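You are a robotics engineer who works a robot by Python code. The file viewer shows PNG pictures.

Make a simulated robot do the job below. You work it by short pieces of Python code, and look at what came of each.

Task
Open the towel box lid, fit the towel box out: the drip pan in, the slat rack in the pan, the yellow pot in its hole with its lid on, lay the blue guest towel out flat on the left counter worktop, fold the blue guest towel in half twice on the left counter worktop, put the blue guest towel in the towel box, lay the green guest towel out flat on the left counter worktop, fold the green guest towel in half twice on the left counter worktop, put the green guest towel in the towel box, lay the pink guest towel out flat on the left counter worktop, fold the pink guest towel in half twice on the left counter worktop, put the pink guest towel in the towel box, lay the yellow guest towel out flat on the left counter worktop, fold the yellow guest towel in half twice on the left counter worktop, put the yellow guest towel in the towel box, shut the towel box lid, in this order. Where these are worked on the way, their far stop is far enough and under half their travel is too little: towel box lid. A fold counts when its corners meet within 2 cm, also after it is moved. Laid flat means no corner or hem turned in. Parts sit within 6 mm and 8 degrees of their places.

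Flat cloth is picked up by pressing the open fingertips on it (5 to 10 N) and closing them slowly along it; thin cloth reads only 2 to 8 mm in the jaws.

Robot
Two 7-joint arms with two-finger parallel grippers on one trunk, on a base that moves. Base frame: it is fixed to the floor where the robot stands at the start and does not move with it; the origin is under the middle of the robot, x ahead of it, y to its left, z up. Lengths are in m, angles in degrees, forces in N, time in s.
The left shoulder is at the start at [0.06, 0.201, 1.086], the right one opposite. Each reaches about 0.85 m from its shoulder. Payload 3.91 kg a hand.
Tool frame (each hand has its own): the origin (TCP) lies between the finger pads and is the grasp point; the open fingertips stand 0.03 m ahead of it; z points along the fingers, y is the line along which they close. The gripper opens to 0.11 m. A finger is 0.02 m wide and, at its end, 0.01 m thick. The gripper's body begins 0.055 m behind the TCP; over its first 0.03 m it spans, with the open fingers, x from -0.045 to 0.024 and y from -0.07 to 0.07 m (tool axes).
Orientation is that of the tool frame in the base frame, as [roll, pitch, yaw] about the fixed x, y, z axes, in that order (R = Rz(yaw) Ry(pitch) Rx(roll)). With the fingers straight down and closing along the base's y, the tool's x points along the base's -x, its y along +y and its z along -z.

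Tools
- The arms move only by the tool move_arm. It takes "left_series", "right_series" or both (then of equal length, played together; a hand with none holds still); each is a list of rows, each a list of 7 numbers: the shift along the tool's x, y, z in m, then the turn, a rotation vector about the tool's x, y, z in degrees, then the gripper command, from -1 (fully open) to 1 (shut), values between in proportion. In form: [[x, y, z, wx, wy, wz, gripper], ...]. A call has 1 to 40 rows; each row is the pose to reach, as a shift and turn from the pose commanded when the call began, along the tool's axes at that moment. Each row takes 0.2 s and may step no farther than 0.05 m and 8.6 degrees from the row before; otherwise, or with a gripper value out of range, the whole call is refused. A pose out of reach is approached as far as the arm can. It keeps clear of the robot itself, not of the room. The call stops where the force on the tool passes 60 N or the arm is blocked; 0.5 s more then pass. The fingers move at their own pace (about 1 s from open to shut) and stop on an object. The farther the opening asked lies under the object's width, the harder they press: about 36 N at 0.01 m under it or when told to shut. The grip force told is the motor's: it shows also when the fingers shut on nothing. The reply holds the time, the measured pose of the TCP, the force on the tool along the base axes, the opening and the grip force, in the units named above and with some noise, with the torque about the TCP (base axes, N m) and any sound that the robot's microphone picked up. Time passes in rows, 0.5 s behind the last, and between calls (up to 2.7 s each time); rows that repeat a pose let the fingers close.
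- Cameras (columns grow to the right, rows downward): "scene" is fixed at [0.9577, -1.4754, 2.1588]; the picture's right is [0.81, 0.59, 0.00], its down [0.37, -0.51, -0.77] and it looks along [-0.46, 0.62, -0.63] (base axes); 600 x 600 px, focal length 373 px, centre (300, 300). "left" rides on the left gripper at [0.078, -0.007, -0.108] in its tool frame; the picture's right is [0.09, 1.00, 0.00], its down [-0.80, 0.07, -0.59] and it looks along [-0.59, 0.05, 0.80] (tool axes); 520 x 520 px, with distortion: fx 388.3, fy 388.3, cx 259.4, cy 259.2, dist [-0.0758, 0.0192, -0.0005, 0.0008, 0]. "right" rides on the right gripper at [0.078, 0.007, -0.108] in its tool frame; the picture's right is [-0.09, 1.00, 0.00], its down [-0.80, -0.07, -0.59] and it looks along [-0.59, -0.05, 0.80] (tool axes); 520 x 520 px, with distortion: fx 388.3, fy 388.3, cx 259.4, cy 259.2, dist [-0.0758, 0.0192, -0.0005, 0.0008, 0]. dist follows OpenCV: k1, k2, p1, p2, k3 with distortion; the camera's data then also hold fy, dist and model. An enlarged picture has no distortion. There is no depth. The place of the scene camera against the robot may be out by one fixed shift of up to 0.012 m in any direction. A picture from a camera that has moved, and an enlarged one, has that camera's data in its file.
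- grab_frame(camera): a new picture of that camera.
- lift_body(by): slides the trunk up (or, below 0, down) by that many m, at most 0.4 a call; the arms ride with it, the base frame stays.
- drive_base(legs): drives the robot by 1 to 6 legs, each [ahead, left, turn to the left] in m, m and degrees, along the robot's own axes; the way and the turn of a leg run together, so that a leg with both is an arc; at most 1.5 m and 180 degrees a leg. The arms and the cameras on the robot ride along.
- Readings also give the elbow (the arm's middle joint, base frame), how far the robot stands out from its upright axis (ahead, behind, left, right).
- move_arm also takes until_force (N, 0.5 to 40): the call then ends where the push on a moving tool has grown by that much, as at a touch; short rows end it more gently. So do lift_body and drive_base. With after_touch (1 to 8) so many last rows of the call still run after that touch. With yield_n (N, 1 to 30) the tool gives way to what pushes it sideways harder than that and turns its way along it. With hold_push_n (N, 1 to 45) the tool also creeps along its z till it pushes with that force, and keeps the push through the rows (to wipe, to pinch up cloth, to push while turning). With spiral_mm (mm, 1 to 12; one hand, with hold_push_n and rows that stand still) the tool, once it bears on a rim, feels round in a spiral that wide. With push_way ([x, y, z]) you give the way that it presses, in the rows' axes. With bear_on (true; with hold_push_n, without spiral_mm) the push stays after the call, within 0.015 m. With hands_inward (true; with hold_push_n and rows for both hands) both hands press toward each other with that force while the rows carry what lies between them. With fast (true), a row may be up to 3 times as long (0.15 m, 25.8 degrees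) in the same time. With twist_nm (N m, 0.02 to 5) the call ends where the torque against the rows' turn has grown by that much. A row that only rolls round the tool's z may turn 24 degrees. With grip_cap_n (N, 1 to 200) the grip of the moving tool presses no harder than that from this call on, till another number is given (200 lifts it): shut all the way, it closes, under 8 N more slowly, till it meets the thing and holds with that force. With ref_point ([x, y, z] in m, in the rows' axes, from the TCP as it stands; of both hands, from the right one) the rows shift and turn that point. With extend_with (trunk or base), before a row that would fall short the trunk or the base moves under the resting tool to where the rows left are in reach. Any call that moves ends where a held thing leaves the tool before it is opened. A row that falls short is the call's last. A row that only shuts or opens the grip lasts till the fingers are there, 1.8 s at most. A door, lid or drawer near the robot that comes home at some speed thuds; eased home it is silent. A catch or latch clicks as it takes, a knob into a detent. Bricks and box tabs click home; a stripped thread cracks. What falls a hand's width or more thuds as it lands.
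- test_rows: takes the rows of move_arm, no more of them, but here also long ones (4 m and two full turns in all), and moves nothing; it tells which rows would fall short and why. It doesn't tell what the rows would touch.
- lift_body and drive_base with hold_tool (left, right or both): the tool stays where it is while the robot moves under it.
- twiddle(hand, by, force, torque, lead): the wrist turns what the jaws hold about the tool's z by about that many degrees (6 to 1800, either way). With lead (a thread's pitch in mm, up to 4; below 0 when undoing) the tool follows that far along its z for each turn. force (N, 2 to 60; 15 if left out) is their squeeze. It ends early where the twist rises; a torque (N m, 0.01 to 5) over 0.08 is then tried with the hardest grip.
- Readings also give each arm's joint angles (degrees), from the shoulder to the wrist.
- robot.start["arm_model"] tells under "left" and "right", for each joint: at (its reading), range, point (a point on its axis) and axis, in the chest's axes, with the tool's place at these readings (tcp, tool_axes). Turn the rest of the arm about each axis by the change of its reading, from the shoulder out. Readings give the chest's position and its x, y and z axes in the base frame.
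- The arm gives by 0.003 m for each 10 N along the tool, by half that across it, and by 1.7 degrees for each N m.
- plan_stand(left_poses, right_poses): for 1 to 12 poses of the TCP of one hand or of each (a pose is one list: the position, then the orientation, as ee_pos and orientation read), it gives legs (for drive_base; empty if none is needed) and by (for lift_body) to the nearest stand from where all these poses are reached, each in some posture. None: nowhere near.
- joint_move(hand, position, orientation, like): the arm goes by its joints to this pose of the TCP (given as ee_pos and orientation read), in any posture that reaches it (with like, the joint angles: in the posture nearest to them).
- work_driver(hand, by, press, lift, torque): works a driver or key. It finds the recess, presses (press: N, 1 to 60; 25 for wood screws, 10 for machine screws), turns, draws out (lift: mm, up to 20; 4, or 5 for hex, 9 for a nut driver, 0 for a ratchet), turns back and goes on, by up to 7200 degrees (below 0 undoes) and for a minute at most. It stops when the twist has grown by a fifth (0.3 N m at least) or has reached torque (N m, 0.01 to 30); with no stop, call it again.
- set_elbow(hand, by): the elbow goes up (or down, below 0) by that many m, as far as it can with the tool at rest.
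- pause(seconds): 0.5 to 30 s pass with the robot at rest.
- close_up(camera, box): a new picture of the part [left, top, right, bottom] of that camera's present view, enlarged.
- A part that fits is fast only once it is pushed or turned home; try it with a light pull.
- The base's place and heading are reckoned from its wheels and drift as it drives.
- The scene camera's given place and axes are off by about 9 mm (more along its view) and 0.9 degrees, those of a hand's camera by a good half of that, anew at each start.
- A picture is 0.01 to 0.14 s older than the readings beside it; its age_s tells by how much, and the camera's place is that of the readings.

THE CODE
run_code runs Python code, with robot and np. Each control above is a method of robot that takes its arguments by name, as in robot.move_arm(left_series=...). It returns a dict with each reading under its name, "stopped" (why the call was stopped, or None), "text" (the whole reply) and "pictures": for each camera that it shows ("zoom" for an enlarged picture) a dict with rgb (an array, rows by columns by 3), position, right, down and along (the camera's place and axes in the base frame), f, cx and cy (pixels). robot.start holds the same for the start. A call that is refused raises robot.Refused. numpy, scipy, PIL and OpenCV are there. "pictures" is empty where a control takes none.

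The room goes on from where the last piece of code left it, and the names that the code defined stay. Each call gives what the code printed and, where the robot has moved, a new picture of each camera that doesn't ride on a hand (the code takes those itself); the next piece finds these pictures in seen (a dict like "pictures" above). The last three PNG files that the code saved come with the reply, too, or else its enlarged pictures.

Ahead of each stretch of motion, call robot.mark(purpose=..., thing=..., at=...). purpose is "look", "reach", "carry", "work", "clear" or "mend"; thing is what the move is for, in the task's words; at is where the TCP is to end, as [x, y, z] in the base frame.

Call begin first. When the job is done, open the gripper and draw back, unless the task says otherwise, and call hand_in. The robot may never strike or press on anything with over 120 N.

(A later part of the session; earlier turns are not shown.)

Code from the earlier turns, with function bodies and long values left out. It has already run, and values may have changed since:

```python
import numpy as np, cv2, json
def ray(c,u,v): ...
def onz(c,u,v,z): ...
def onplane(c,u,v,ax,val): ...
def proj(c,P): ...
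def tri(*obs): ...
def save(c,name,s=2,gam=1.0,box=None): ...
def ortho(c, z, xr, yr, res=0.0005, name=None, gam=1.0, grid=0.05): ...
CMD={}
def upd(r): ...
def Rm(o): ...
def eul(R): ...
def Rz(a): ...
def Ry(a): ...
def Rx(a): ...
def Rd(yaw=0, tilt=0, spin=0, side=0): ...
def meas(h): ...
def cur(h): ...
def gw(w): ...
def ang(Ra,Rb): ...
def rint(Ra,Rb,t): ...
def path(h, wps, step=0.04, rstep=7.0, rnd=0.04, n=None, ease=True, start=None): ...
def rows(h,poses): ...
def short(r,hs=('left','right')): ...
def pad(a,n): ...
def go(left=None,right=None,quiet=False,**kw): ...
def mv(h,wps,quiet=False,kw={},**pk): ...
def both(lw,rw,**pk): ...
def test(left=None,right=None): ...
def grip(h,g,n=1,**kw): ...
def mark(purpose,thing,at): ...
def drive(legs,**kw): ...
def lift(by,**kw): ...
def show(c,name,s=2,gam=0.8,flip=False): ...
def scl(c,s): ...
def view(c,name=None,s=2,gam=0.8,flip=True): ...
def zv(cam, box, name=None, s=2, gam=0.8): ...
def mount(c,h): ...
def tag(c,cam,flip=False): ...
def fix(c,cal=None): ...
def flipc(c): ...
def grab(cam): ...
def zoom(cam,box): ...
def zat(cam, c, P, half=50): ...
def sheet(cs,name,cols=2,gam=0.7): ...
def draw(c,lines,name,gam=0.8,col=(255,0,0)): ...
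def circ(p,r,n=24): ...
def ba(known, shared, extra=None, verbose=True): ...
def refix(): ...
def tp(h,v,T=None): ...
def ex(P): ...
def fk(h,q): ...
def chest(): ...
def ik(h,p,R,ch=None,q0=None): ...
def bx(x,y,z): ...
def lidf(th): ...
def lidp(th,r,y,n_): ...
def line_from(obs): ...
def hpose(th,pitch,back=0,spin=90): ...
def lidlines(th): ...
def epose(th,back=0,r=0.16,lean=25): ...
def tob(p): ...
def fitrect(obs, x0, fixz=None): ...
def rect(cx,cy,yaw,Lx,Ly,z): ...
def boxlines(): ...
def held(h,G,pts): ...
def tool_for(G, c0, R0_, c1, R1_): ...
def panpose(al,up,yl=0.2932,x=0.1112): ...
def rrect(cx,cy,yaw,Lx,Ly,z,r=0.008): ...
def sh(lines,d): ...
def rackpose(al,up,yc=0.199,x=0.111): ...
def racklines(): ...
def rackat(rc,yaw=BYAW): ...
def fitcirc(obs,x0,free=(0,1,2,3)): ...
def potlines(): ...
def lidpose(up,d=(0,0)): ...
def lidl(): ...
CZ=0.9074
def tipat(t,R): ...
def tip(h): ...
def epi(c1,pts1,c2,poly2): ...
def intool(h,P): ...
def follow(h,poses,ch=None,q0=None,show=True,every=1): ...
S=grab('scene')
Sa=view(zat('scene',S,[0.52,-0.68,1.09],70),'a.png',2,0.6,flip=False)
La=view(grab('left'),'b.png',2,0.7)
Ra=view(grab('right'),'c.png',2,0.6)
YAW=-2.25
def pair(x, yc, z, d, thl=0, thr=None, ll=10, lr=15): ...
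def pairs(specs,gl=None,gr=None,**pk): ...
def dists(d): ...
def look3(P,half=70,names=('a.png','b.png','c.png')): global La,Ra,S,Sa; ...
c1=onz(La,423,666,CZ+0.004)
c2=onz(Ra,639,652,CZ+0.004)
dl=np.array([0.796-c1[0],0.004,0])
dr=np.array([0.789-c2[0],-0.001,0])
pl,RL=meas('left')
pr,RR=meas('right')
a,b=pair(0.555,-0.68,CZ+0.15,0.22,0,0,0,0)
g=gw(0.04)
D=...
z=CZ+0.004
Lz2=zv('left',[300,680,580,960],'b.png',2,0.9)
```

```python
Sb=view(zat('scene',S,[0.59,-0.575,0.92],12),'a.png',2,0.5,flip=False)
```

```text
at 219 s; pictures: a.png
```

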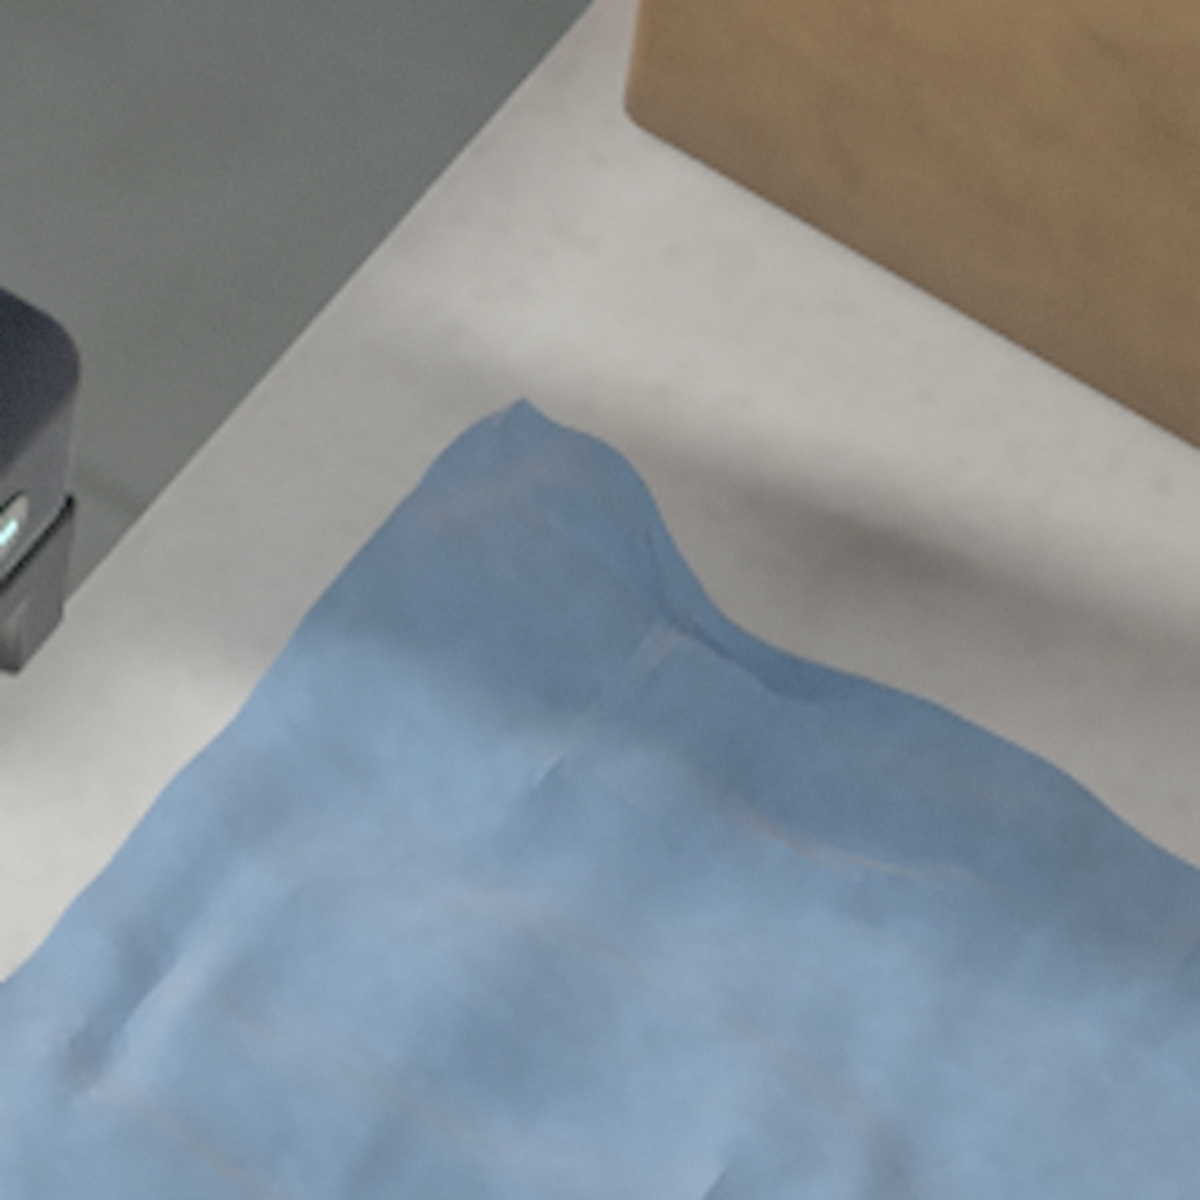

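```python
epi(Lz2,[(820,722),(700,625),(600,555),(520,490),(450,430),(400,393),(340,390),(280,410),(200,455),(100,505),(10,517)],Sb,[(524,398),(560,425),(610,445),(645,485),(680,560),(725,615),(790,657),(920,700),(1050,762),(1130,825),(1199,868)]);
```

```text
(820, 722) [524. 398.] [ 0.562  -0.5481  0.9108] [0.0013, 0.0013]
(700, 625) [565. 427.] [ 0.5725 -0.5548  0.9191] [0.0, 0.0]
(600, 555) [617. 453.] [ 0.5819 -0.5591  0.9254] [0.0, 0.0]
(520, 490) [652. 501.] [ 0.5897 -0.5642  0.9271] [0.0, 0.0]
(450, 430) [682. 562.] [ 0.5971 -0.5697  0.9262] [0.0, 0.0]
(400, 393) [706. 592.] [ 0.6022 -0.5726  0.9272] [0.0, 0.0]
(340, 390) [745. 628.] [ 0.6083 -0.5732  0.9253] [0.0, 0.0]
(280, 410) [790. 657.] [ 0.6143 -0.5719  0.9227] [0.0, 0.0]
(200, 455) [857. 679.] [ 0.622  -0.568   0.9202] [0.0001, 0.0001]
(100, 505) [938. 709.] [ 0.6315 -0.5637  0.9172] [0.0001, 0.0001]
(10, 517) [1001.  738.] [ 0.64   -0.5624  0.9165] [0.0001, 0.0001]
at 219 s; pictures: none, as the robot has not moved
```

```python
RL=Rz(YAW)@Rd(-90,-4); RR=Rz(YAW)@Rd(90,0)
T=np.array([0.597,-0.569,CZ+0.0042])
mark('work','blue guest towel',tipat(T,RL))
g=gw(0.014)
D=both([(tipat(T+[0,-0.010,0.04],RL),RL,g),(tipat(T,RL),RL,g)],[(tipat([0.565,-0.777,CZ+0.07],RR),RR,gw(0.035))],step=0.025,rnd=0.02)
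up=path('left',[(tipat([0.575,-0.566,CZ+0.065],RL),RL,gw(0.035))],step=0.025,start=D['left'][-1])
go(left=D['left']+[D['left'][-1]]+up,right=D['right'])
look3([0.62,-0.62,0.93],40)
```

```text
t=221.7 stop=None
 l p=[0.5747, -0.5672, 1.0012] o=[179.9, -4.0, 87.5] F=[-0.1, -0.1, -0.4] M=[0.02, -0.01, -0.01] w=0.0349 gf=0.1 q=[-48.7, 24.6, -20.5, 118.4, -16.2, 51.3, -50.0]
 r p=[0.5652, -0.7768, 1.0075] o=[179.8, -0.1, -92.1] F=[0.2, 0.6, 0.2] M=[-0.08, 0.03, 0.01] w=0.0371 gf=0.1 q=[-72.7, 27.2, -62.3, 122.6, 5.5, 48.9, -81.4]
  >> left joints allow a turn about the tool's z of: [140.0, -280.0] | right joints allow a turn about the tool's z of: [320.0, -110.0]
at 222 s; pictures: scene, a.png, b.png, c.png
```

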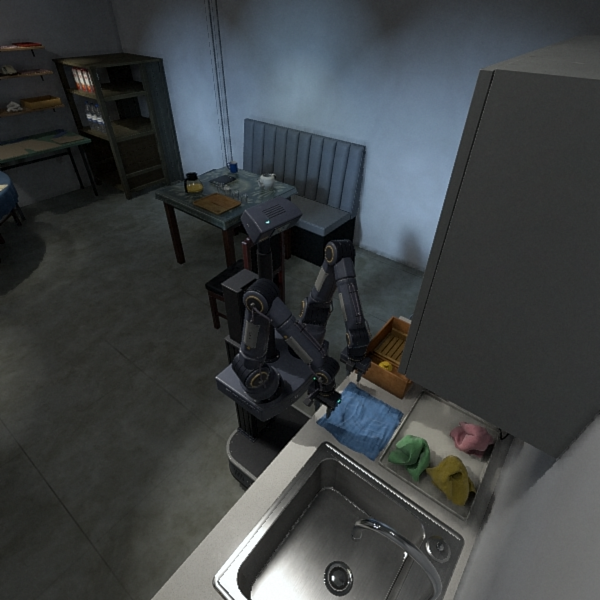

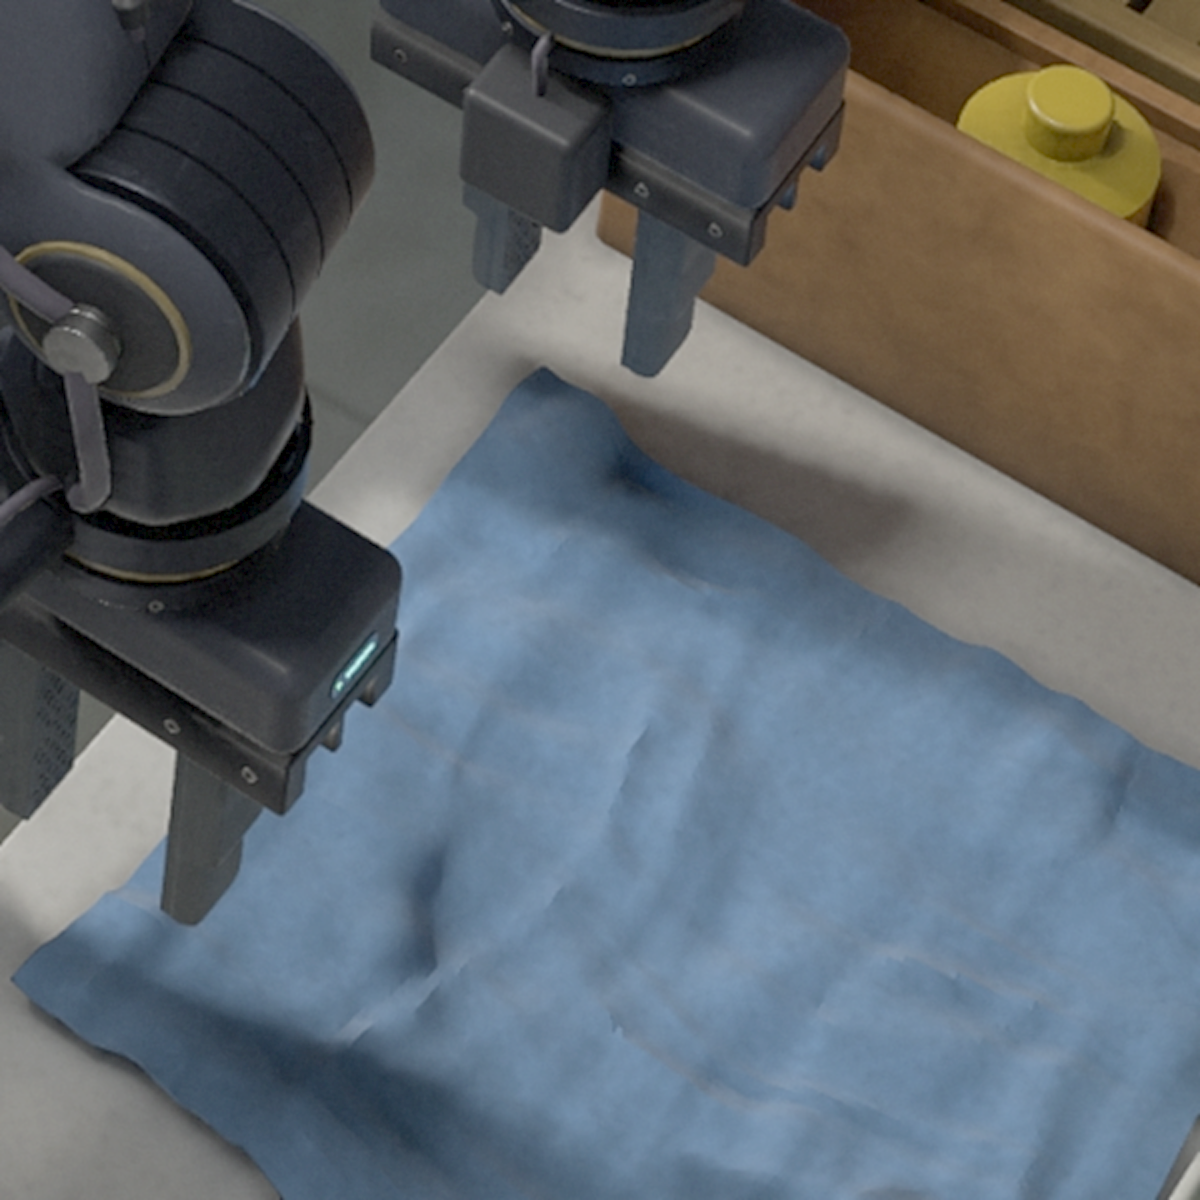

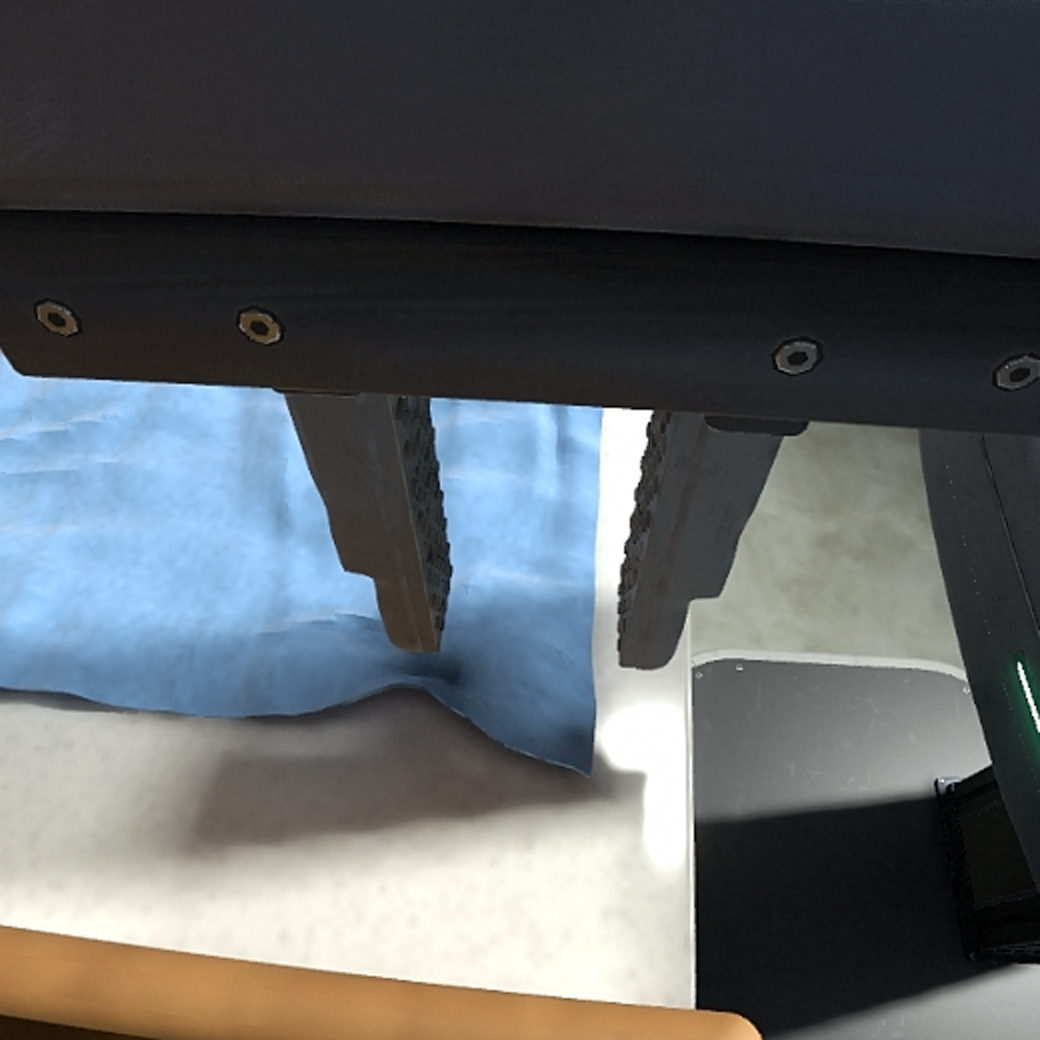

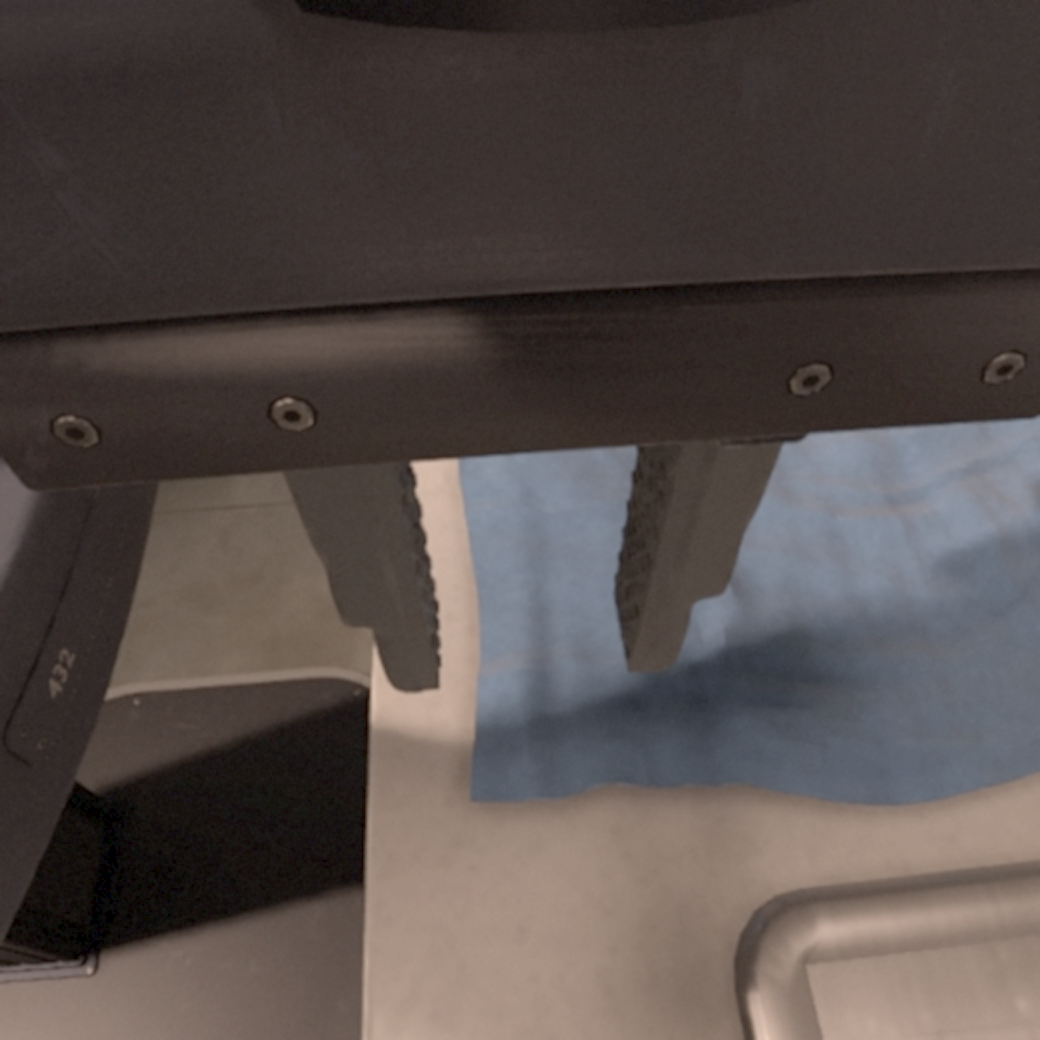

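```python
z=CZ+0.004
c4=onz(La,591,777,z); c3=onz(Ra,471,801,z); print(c4,c3)
RL=Rz(YAW)@Rd(-90,0); RR=Rz(YAW)@Rd(90,0); g=gw(0.030)
TL=np.array([c4[0]+0.020,-0.569,CZ+0.005]); TR=np.array([c3[0]+0.022,c3[1]+0.012,CZ+0.0055])
mark('reach','blue guest towel',tipat(TL,RL))
D=both([(tipat(TL+[0,0,0.02],RL),RL,g),(tipat(TL,RL),RL,g)],[(tipat(TR+[0,0,0.02],RR),RR,g),(tipat(TR,RR),RR,g)],step=0.02,rnd=0.01)
go(**D)
pl,pr=D['left'][-1][0],D['right'][-1][0]
go(left=[(pl,RL,g),(pl,RL,gw(0.014)),(pl,RL,1.0)],right=[(pr,RR,g),(pr,RR,gw(0.014)),(pr,RR,1.0)],hold_push_n=6)
look3([0.66,-0.68,0.93],60)
```

```text
[ 0.5586 -0.5488  0.9114] [ 0.5481 -0.788   0.9114]
t=223.6 stop=None
 l p=[0.5781, -0.5684, 0.9418] o=[-180.0, 0.1, 87.4] F=[0.3, 0.0, 2.0] M=[0.02, -0.04, 0.0] w=0.0295 gf=0.1 q=[-41.7, 31.7, -18.8, 122.2, -14.0, 36.8, -53.8]
 r p=[0.57, -0.776, 0.9431] o=[179.5, -0.2, -92.1] F=[0.3, 0.1, 0.3] M=[-0.01, 0.05, 0.01] w=0.0299 gf=0.0 q=[-58.9, 35.6, -51.0, 125.5, 12.4, 36.1, -87.6]
  >> left joints allow a turn about the tool's z of: [160.0, -250.0] | right joints allow a turn about the tool's z of: [230.0, -160.0]
t=226.2 stop=None
 l p=[0.5792, -0.569, 0.9417] o=[179.8, 0.2, 87.4] F=[0.9, 0.1, 6.0] M=[0.02, -0.06, 0.0] w=0.0025 gf=36.2 q=[-41.7, 31.8, -18.7, 122.1, -14.1, 36.6, -53.8]
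 r p=[0.5704, -0.7756, 0.9417] o=[180.0, -0.1, -91.9] F=[-0.4, 0.9, 9.8] M=[-0.02, 0.08, 0.01] w=0.0022 gf=36.2 q=[-58.6, 35.6, -50.6, 125.8, 12.5, 35.1, -87.7]
  >> left joints allow a turn about the tool's z of: [160.0, -260.0] | right joints allow a turn about the tool's z of: [240.0, -160.0]
at 226 s; pictures: scene, a.png, b.png, c.png
```

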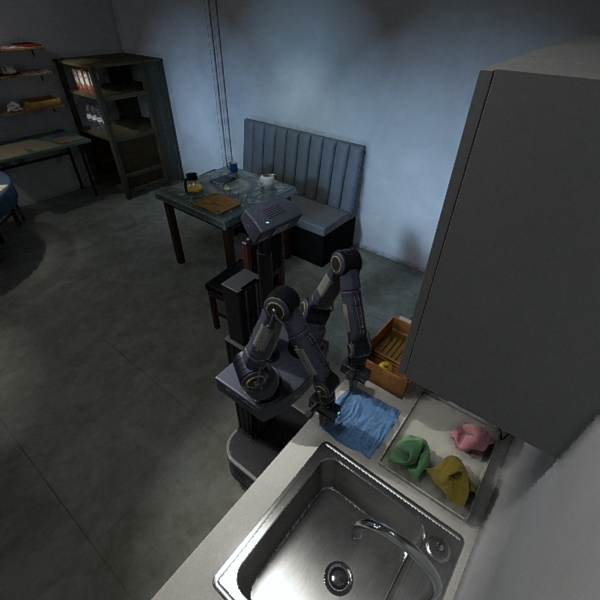

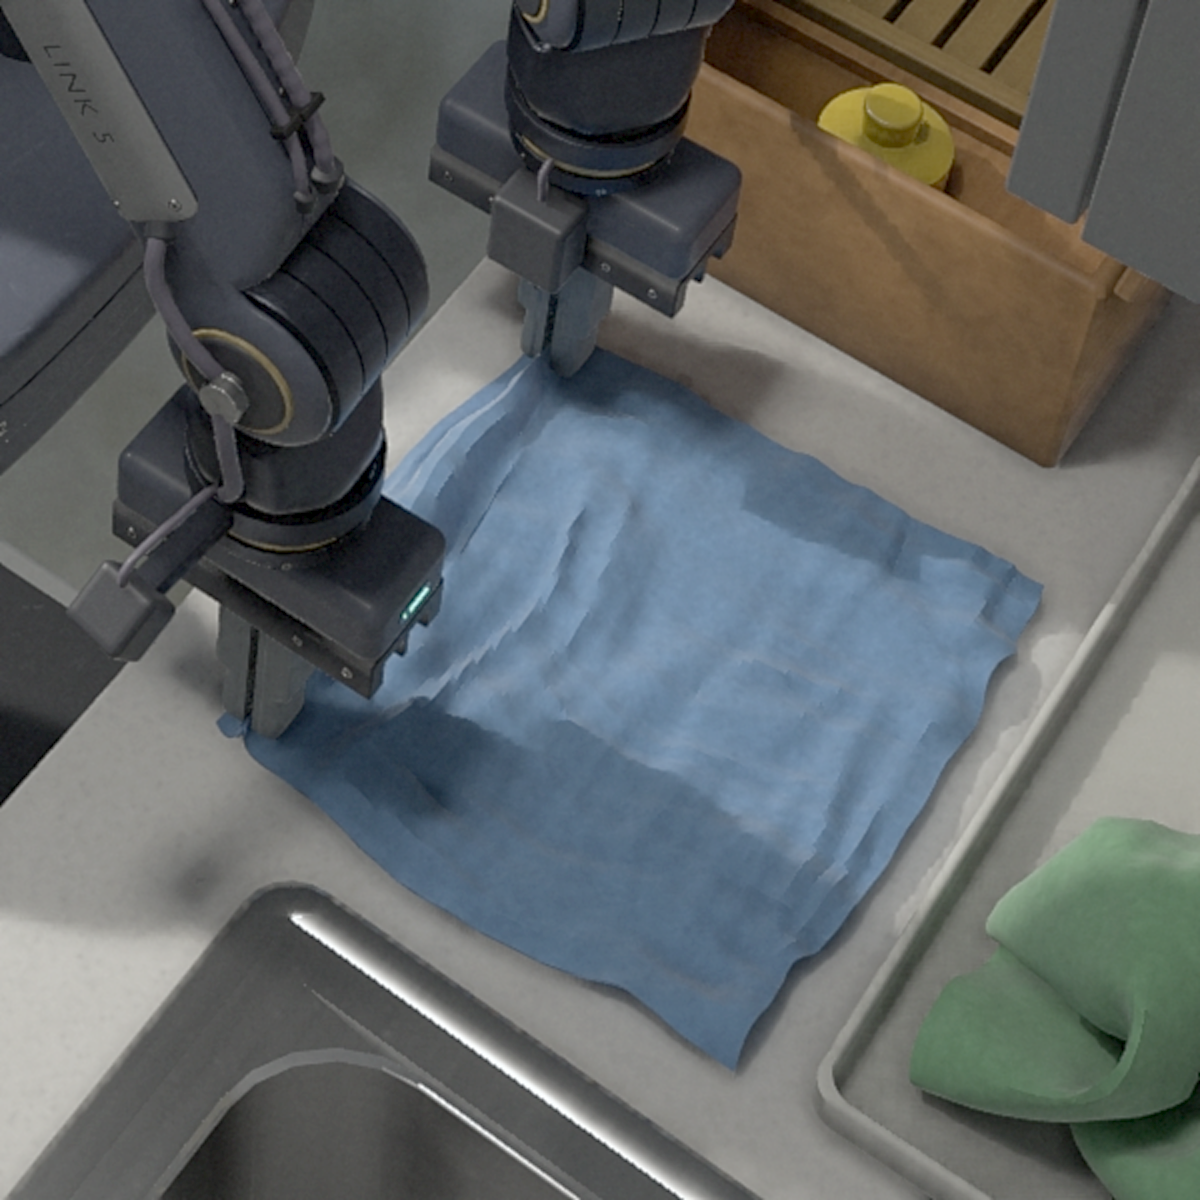

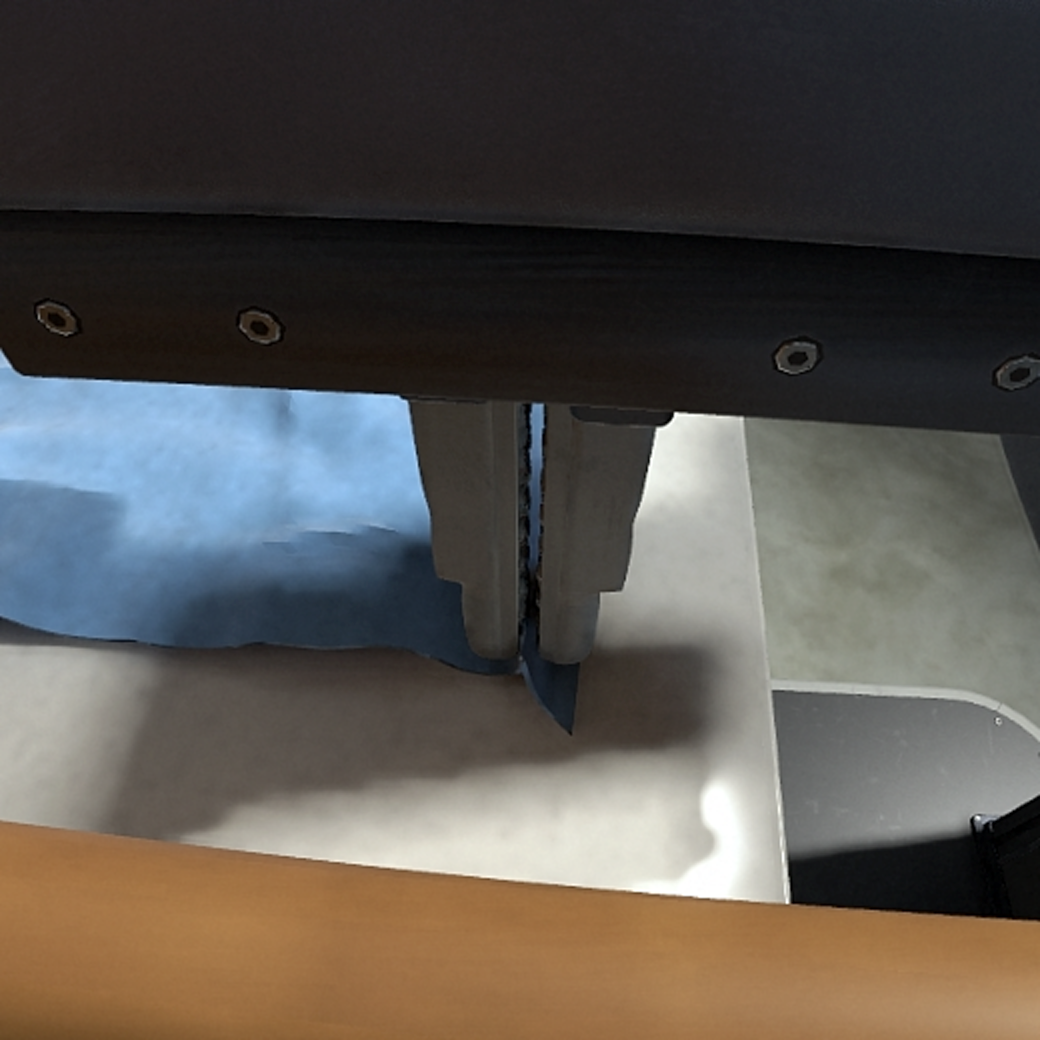

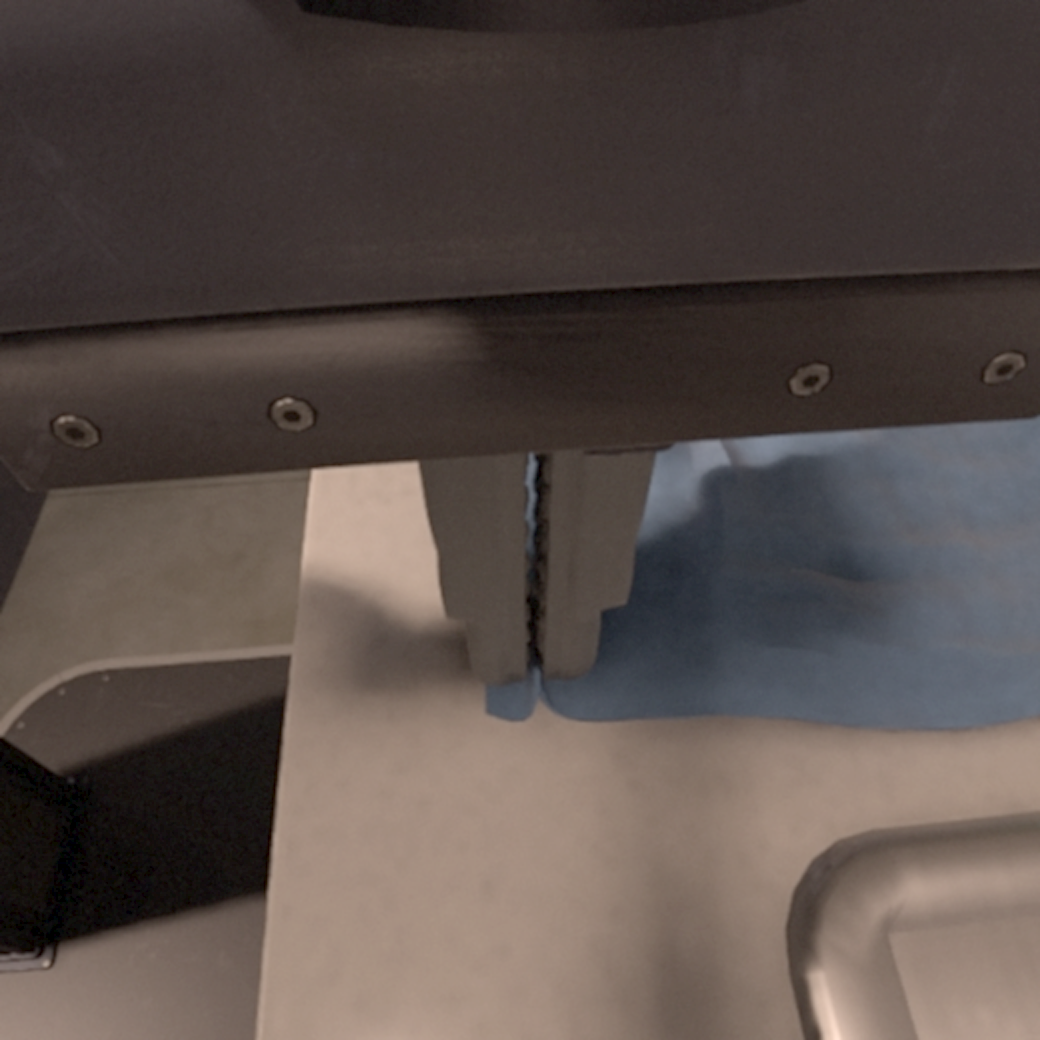

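```python
z=CZ+0.005
c1=onz(Sa,1043,585,z); c2=onz(Sa,737,1073,z); print(c1,c2,tip('left'),tip('right'))
tl,tr=tip('left'),tip('right')
def RLf(th,lean=0): return Rz(YAW)@Ry(-th)@Rd(-90,lean)
def RRf(th,lean=0): return Rz(YAW)@Ry(-th)@Rd(90,lean)
prof=[(0.012,0.040,8,-2),(0.062,0.082,3,-4),(0.112,0.066,-5,-5),(0.132,0.032,-8,-5)]
lw=[(tipat(tl+[dx,-dx*0.05,dz],RLf(th,ln)),RLf(th,ln),1.0) for dx,dz,th,ln in prof]
rw=[(tipat(tr+[dx,-dx*0.05,dz],RRf(th*1.5)),RRf(th*1.5),1.0) for dx,dz,th,ln in prof]
D=both(lw,rw,step=0.02,rnd=0.03); print(len(D['left'])); test(**D)
mark('work','blue guest towel',D['left'][-1][0])
go(**D)
look3([0.70,-0.68,0.93],55)
```

```text
[ 0.7891 -0.559   0.9124] [ 0.7859 -0.8024  0.9124] [ 0.5793 -0.5691  0.9117] [ 0.5704 -0.7757  0.9117]
12
every row is in reach
t=229.1 stop=None
 l p=[0.7151, -0.578, 0.9706] o=[-172.0, -4.7, 87.1] F=[-0.1, -1.0, -0.4] M=[0.01, -0.03, 0.01] w=0.0022 gf=36.3 q=[-31.5, 46.7, -16.8, 85.3, -9.5, 65.4, -65.8]
 r p=[0.708, -0.7835, 0.9707] o=[167.8, -0.1, -92.6] F=[0.2, 1.2, -0.3] M=[-0.04, 0.0, 0.02] w=0.0022 gf=36.1 q=[-40.0, 51.1, -46.5, 86.2, 16.4, 68.9, -93.1]
  >> left joints allow a turn about the tool's z of: [130.0, -230.0] | right joints allow a turn about the tool's z of: [300.0, -120.0]
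at 229 s; pictures: scene, a.png, b.png, c.png
```

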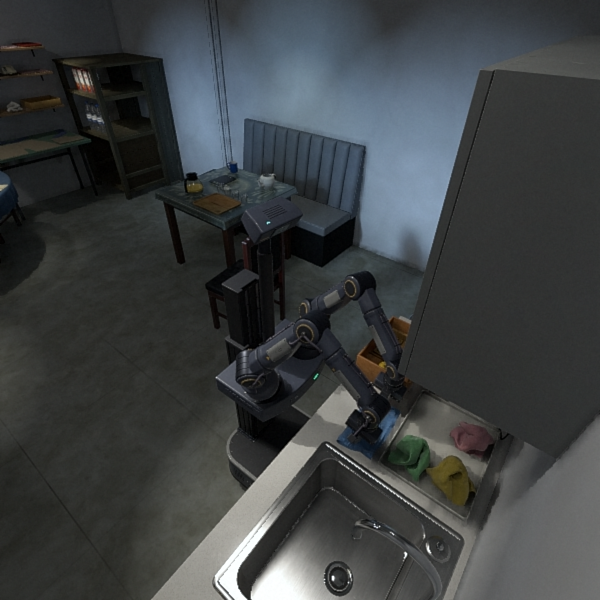

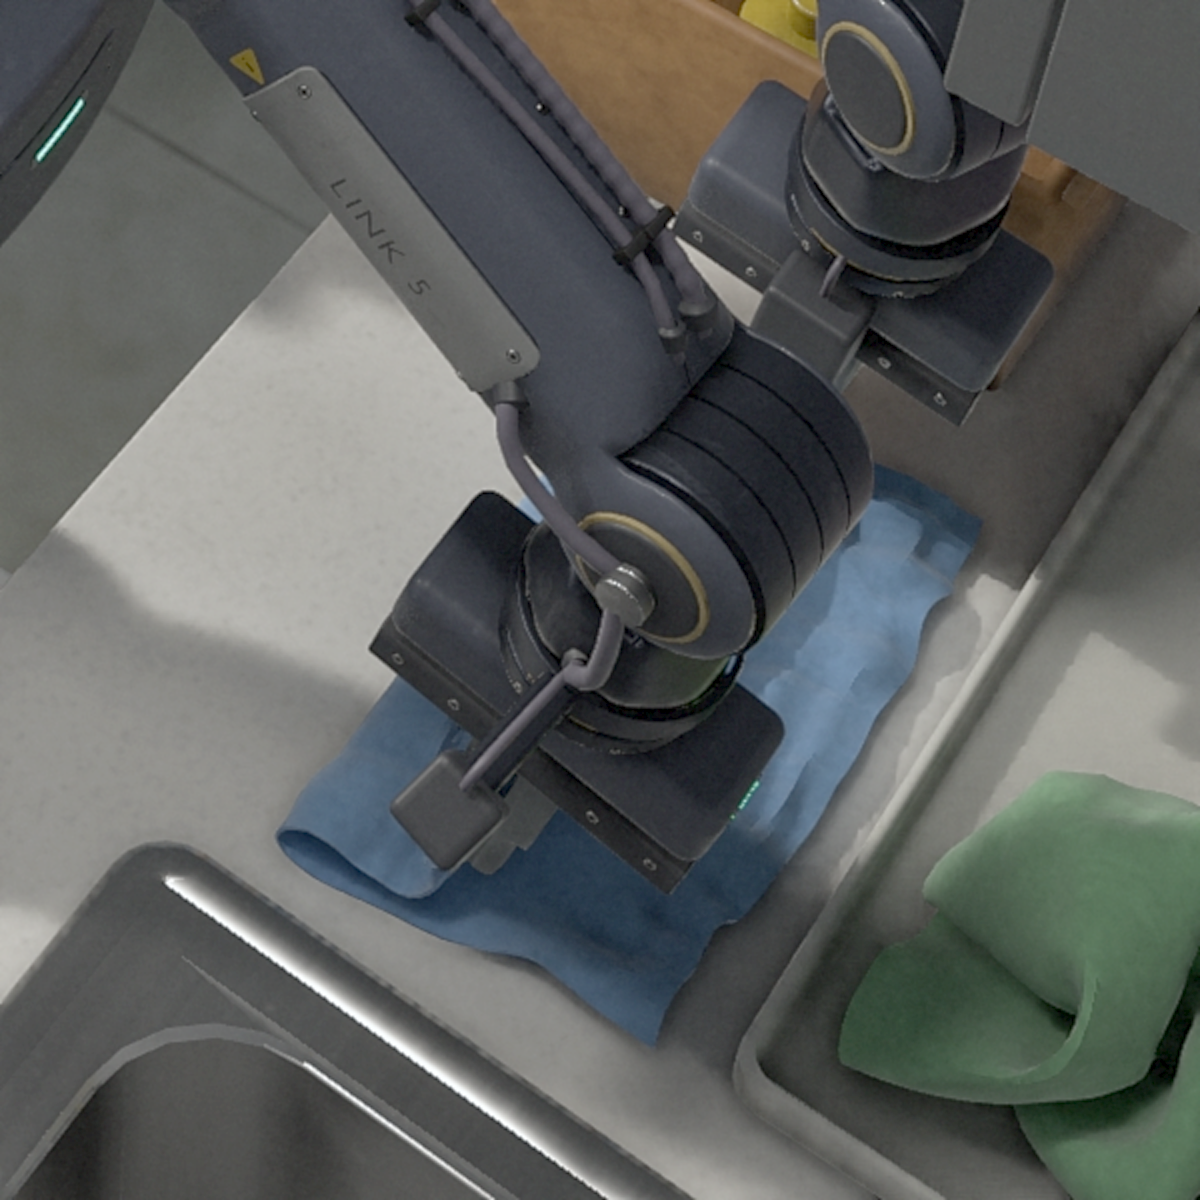

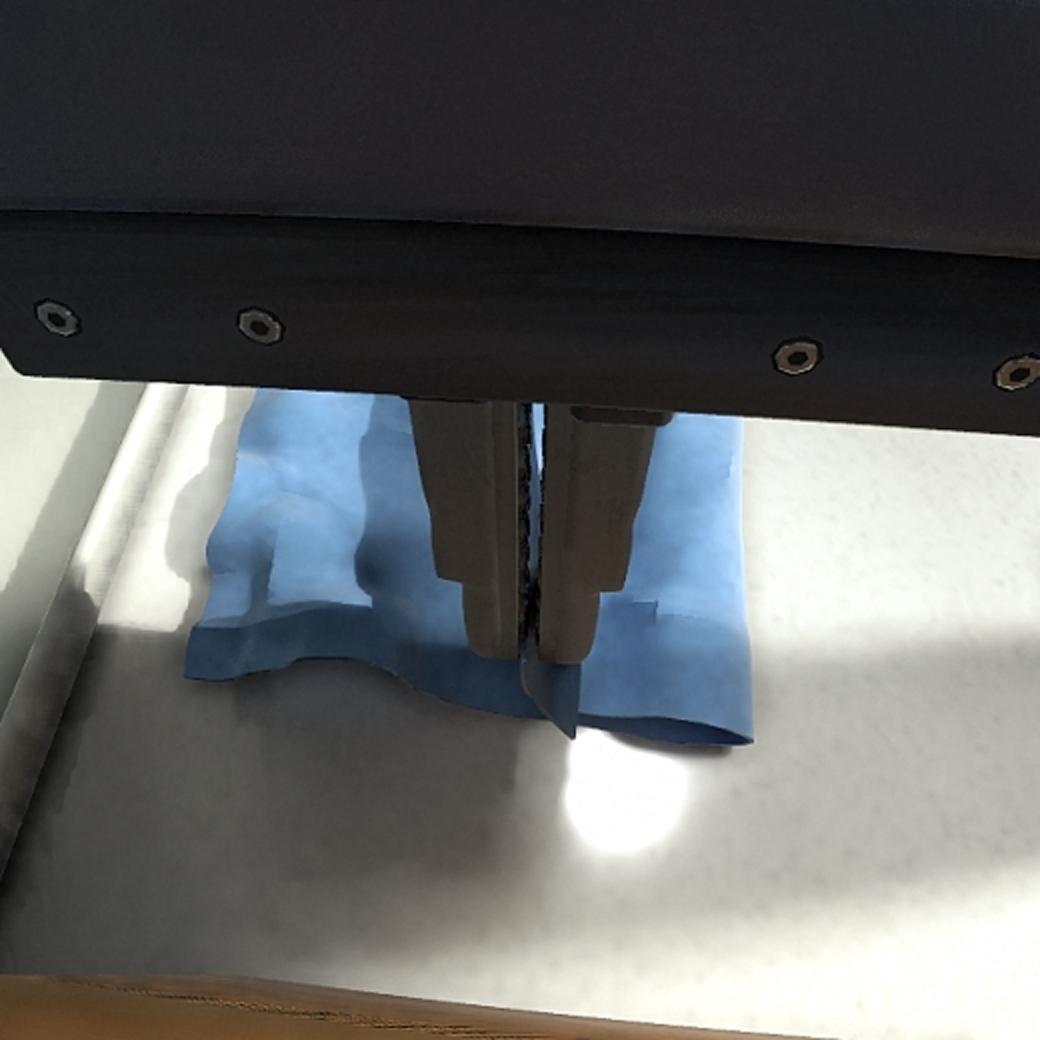

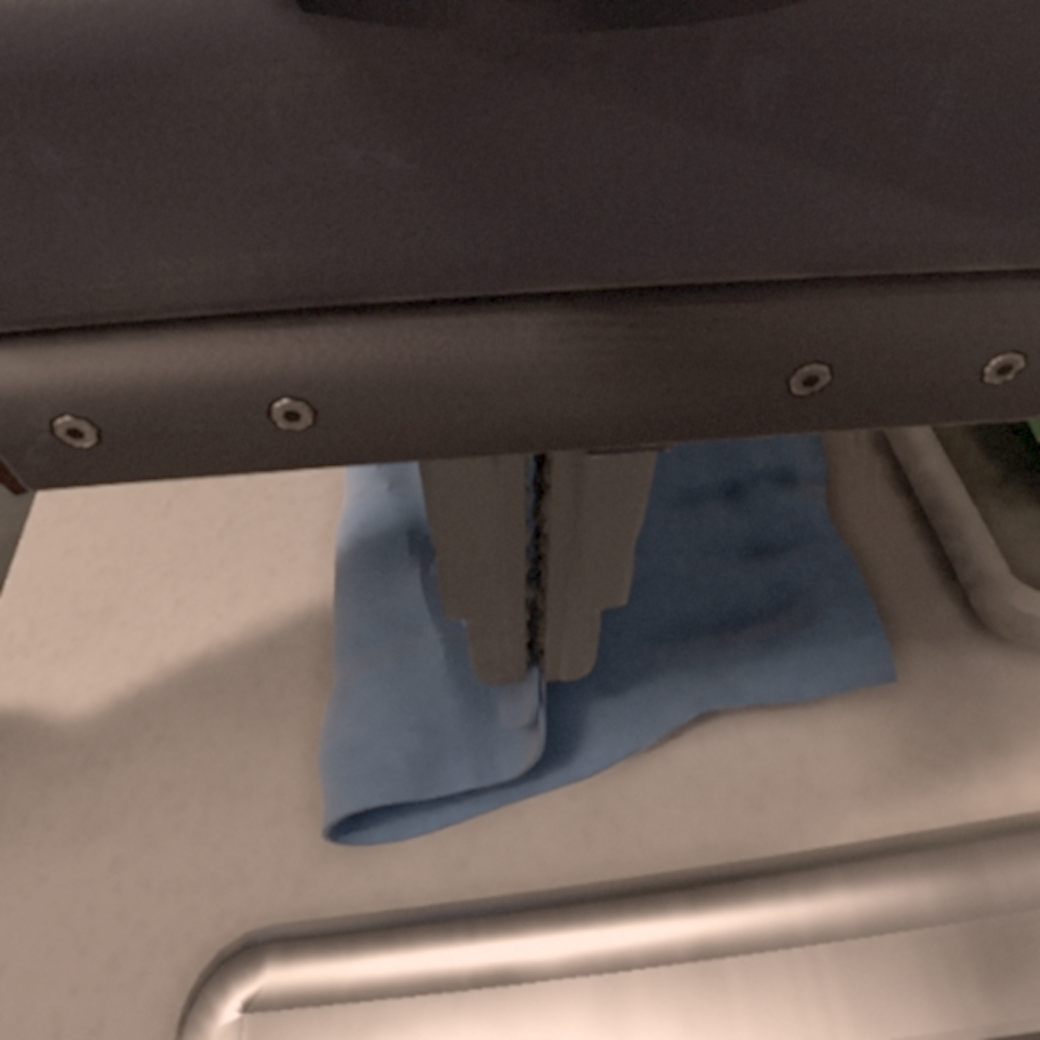

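```python
z=CZ+0.004
print('C1',onz(La,184,678,z),onz(Sa,982,522,z),tri((La,184,678),(Sa,982,522)))
print('C2',onz(Ra,895,681,z),onz(Sa,655,1046,z))
print('fold L',onz(La,753,742,CZ+0.009),'fold R',onz(Ra,326,833,CZ+0.009),onz(Sa,277,835,CZ+0.009))
print(tip('left'),tip('right'))
Lz2=zv('left',[460,560,780,880],'a.png',2,0.7)
Rz2=zv('right',[300,580,620,900],'b.png',2,0.6)
```

```text
C1 [ 0.7856 -0.5655  0.9114] [ 0.7888 -0.5603  0.9114] (array([ 0.787 , -0.5637,  0.9143]), [0.0024, 0.0024])
C2 [ 0.7778 -0.7976  0.9114] [ 0.786  -0.7999  0.9114]
fold L [ 0.6552 -0.5608  0.9164] fold R [ 0.646  -0.8057  0.9164] [ 0.653  -0.8123  0.9164]
[ 0.7111 -0.5754  0.941 ] [ 0.7017 -0.7833  0.9414]
at 229 s; pictures: a.png, b.png
```

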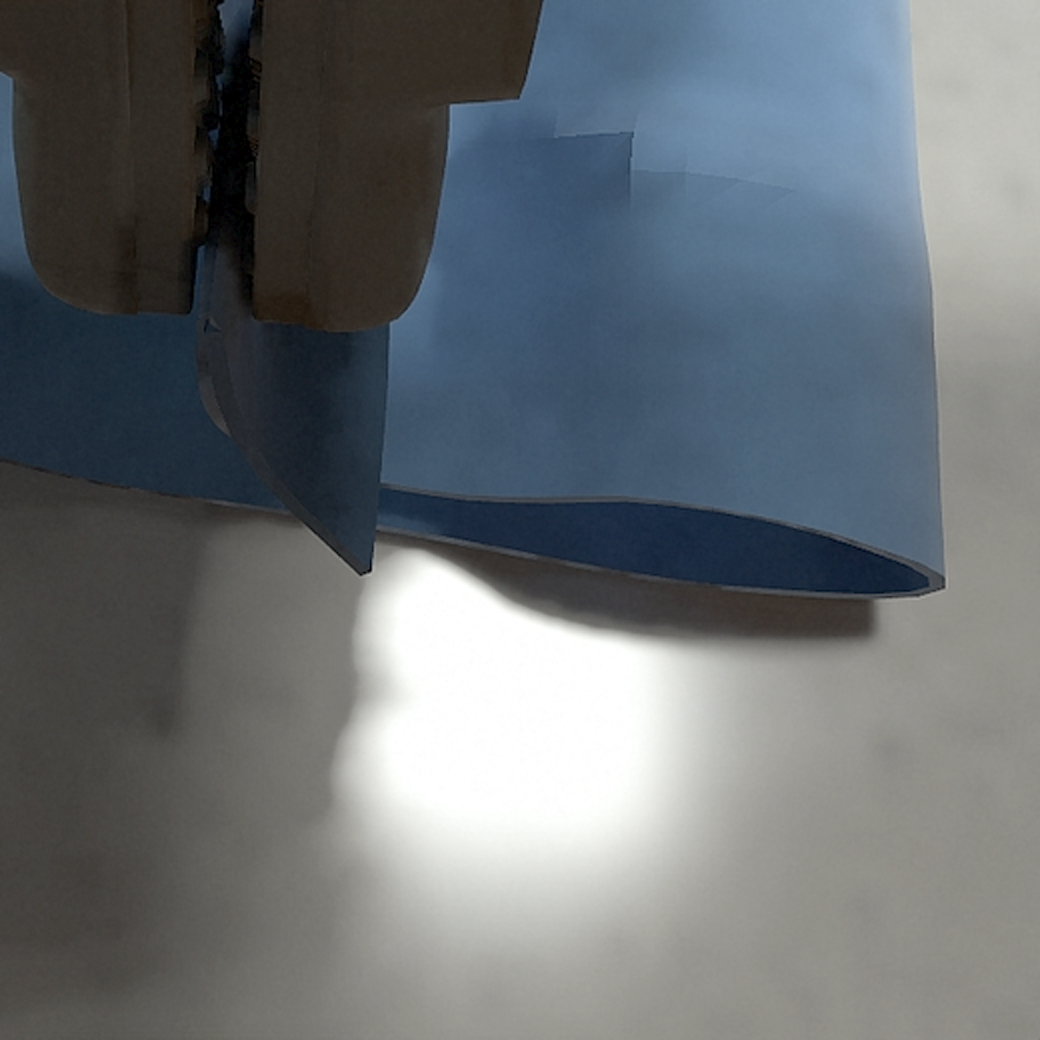

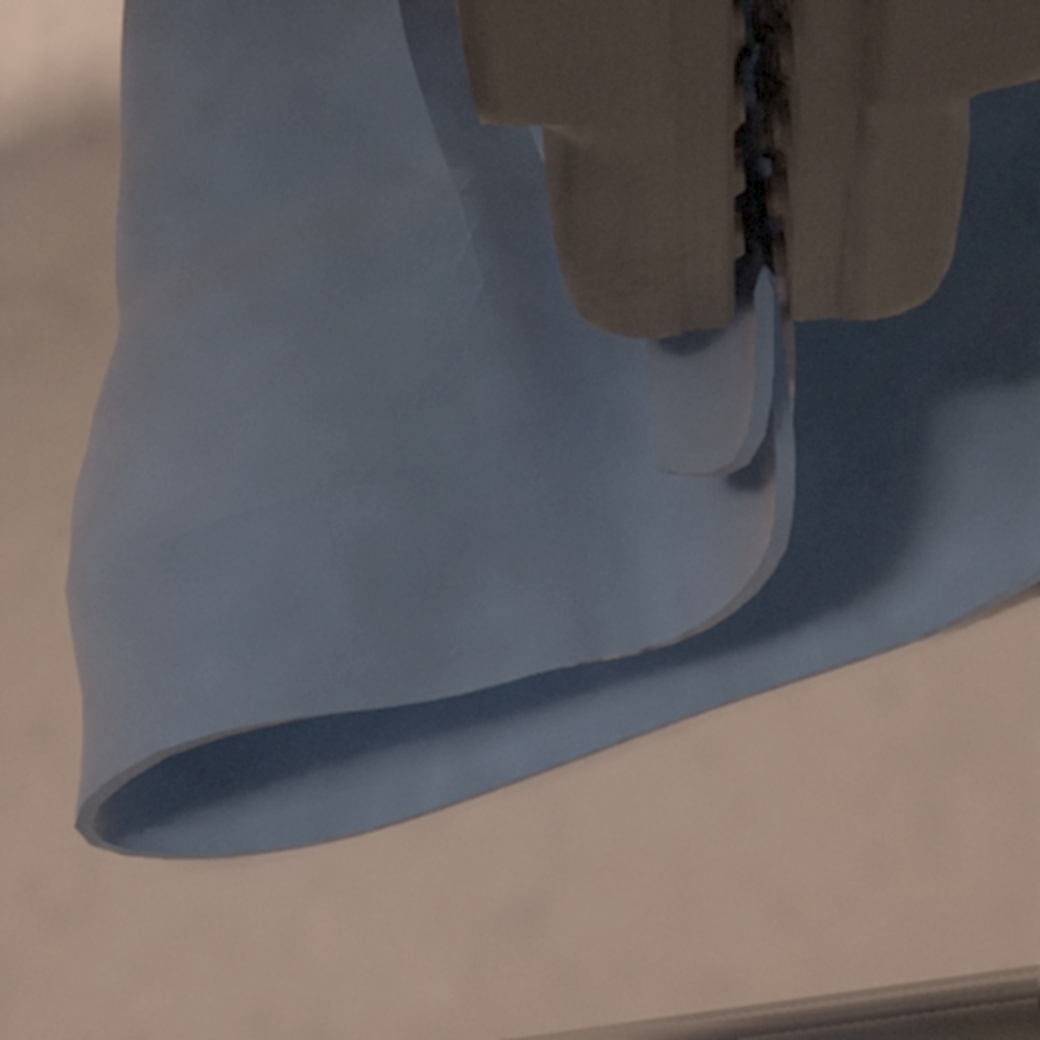

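```python
RL=RLf(-4,-12); RR=RRf(-15)
TL=np.array([0.753,-0.582,CZ+0.020]); TR=np.array([0.746,-0.786,CZ+0.020])
mark('work','blue guest towel',tipat(TL,RL))
D=both([(tipat(TL,RL),RL,1.0)],[(tipat(TR,RR),RR,1.0)],step=0.014)
go(**D)
g=gw(0.042)
mark('clear','blue guest towel',tipat(TL+[-0.02,0,0.08],RL))
U=both([(tipat(TL+[0,0,0.035],RL),RL,g),(tipat(TL+[-0.02,0,0.08],RL),RL,g)],[(tipat(TR+[0,0,0.035],RR),RR,g),(tipat(TR+[-0.02,0,0.08],RRf(0)),RRf(0),g)],step=0.025)
go(left=[(D['left'][-1][0],RL,g)]+[(p,R,g) for p,R,_ in U['left']],right=[(D['right'][-1][0],RR,g)]+[(p,R,g) for p,R,_ in U['right']])
look3([0.72,-0.68,0.93],55)
```

```text
t=230.5 stop=None
 l p=[0.7546, -0.5873, 0.9543] o=[-175.9, -12.0, 87.3] F=[-0.1, -0.6, -0.4] M=[0.03, -0.02, -0.02] w=0.0022 gf=35.9 q=[-34.5, 54.9, -20.8, 76.6, -12.6, 66.3, -63.0]
 r p=[0.7529, -0.7879, 0.953] o=[165.1, -0.1, -92.6] F=[-0.2, 0.7, 0.2] M=[-0.02, -0.06, 0.02] w=0.0022 gf=36.1 q=[-32.4, 58.7, -43.9, 72.6, 17.7, 75.7, -93.4]
  >> left joints allow a turn about the tool's z of: [130.0, -190.0] | right joints allow a turn about the tool's z of: [290.0, -110.0]
t=232.8 stop=None
 l p=[0.7349, -0.5878, 1.0336] o=[-175.9, -12.0, 87.3] F=[-0.1, -0.2, -0.5] M=[0.05, -0.02, 0.0] w=0.0425 gf=0.0 q=[-38.3, 46.4, -20.7, 76.6, -13.6, 75.7, -62.7]
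 r p=[0.7255, -0.7877, 1.0342] o=[179.7, 0.3, -92.6] F=[0.5, 0.3, 0.2] M=[-0.04, 0.08, 0.0] w=0.0421 gf=0.2 q=[-46.5, 42.5, -50.5, 88.0, 13.0, 64.2, -91.0]
  >> left joints allow a turn about the tool's z of: [120.0, -280.0] | right joints allow a turn about the tool's z of: [300.0, -100.0]
at 233 s; pictures: scene, a.png, b.png, c.png
```

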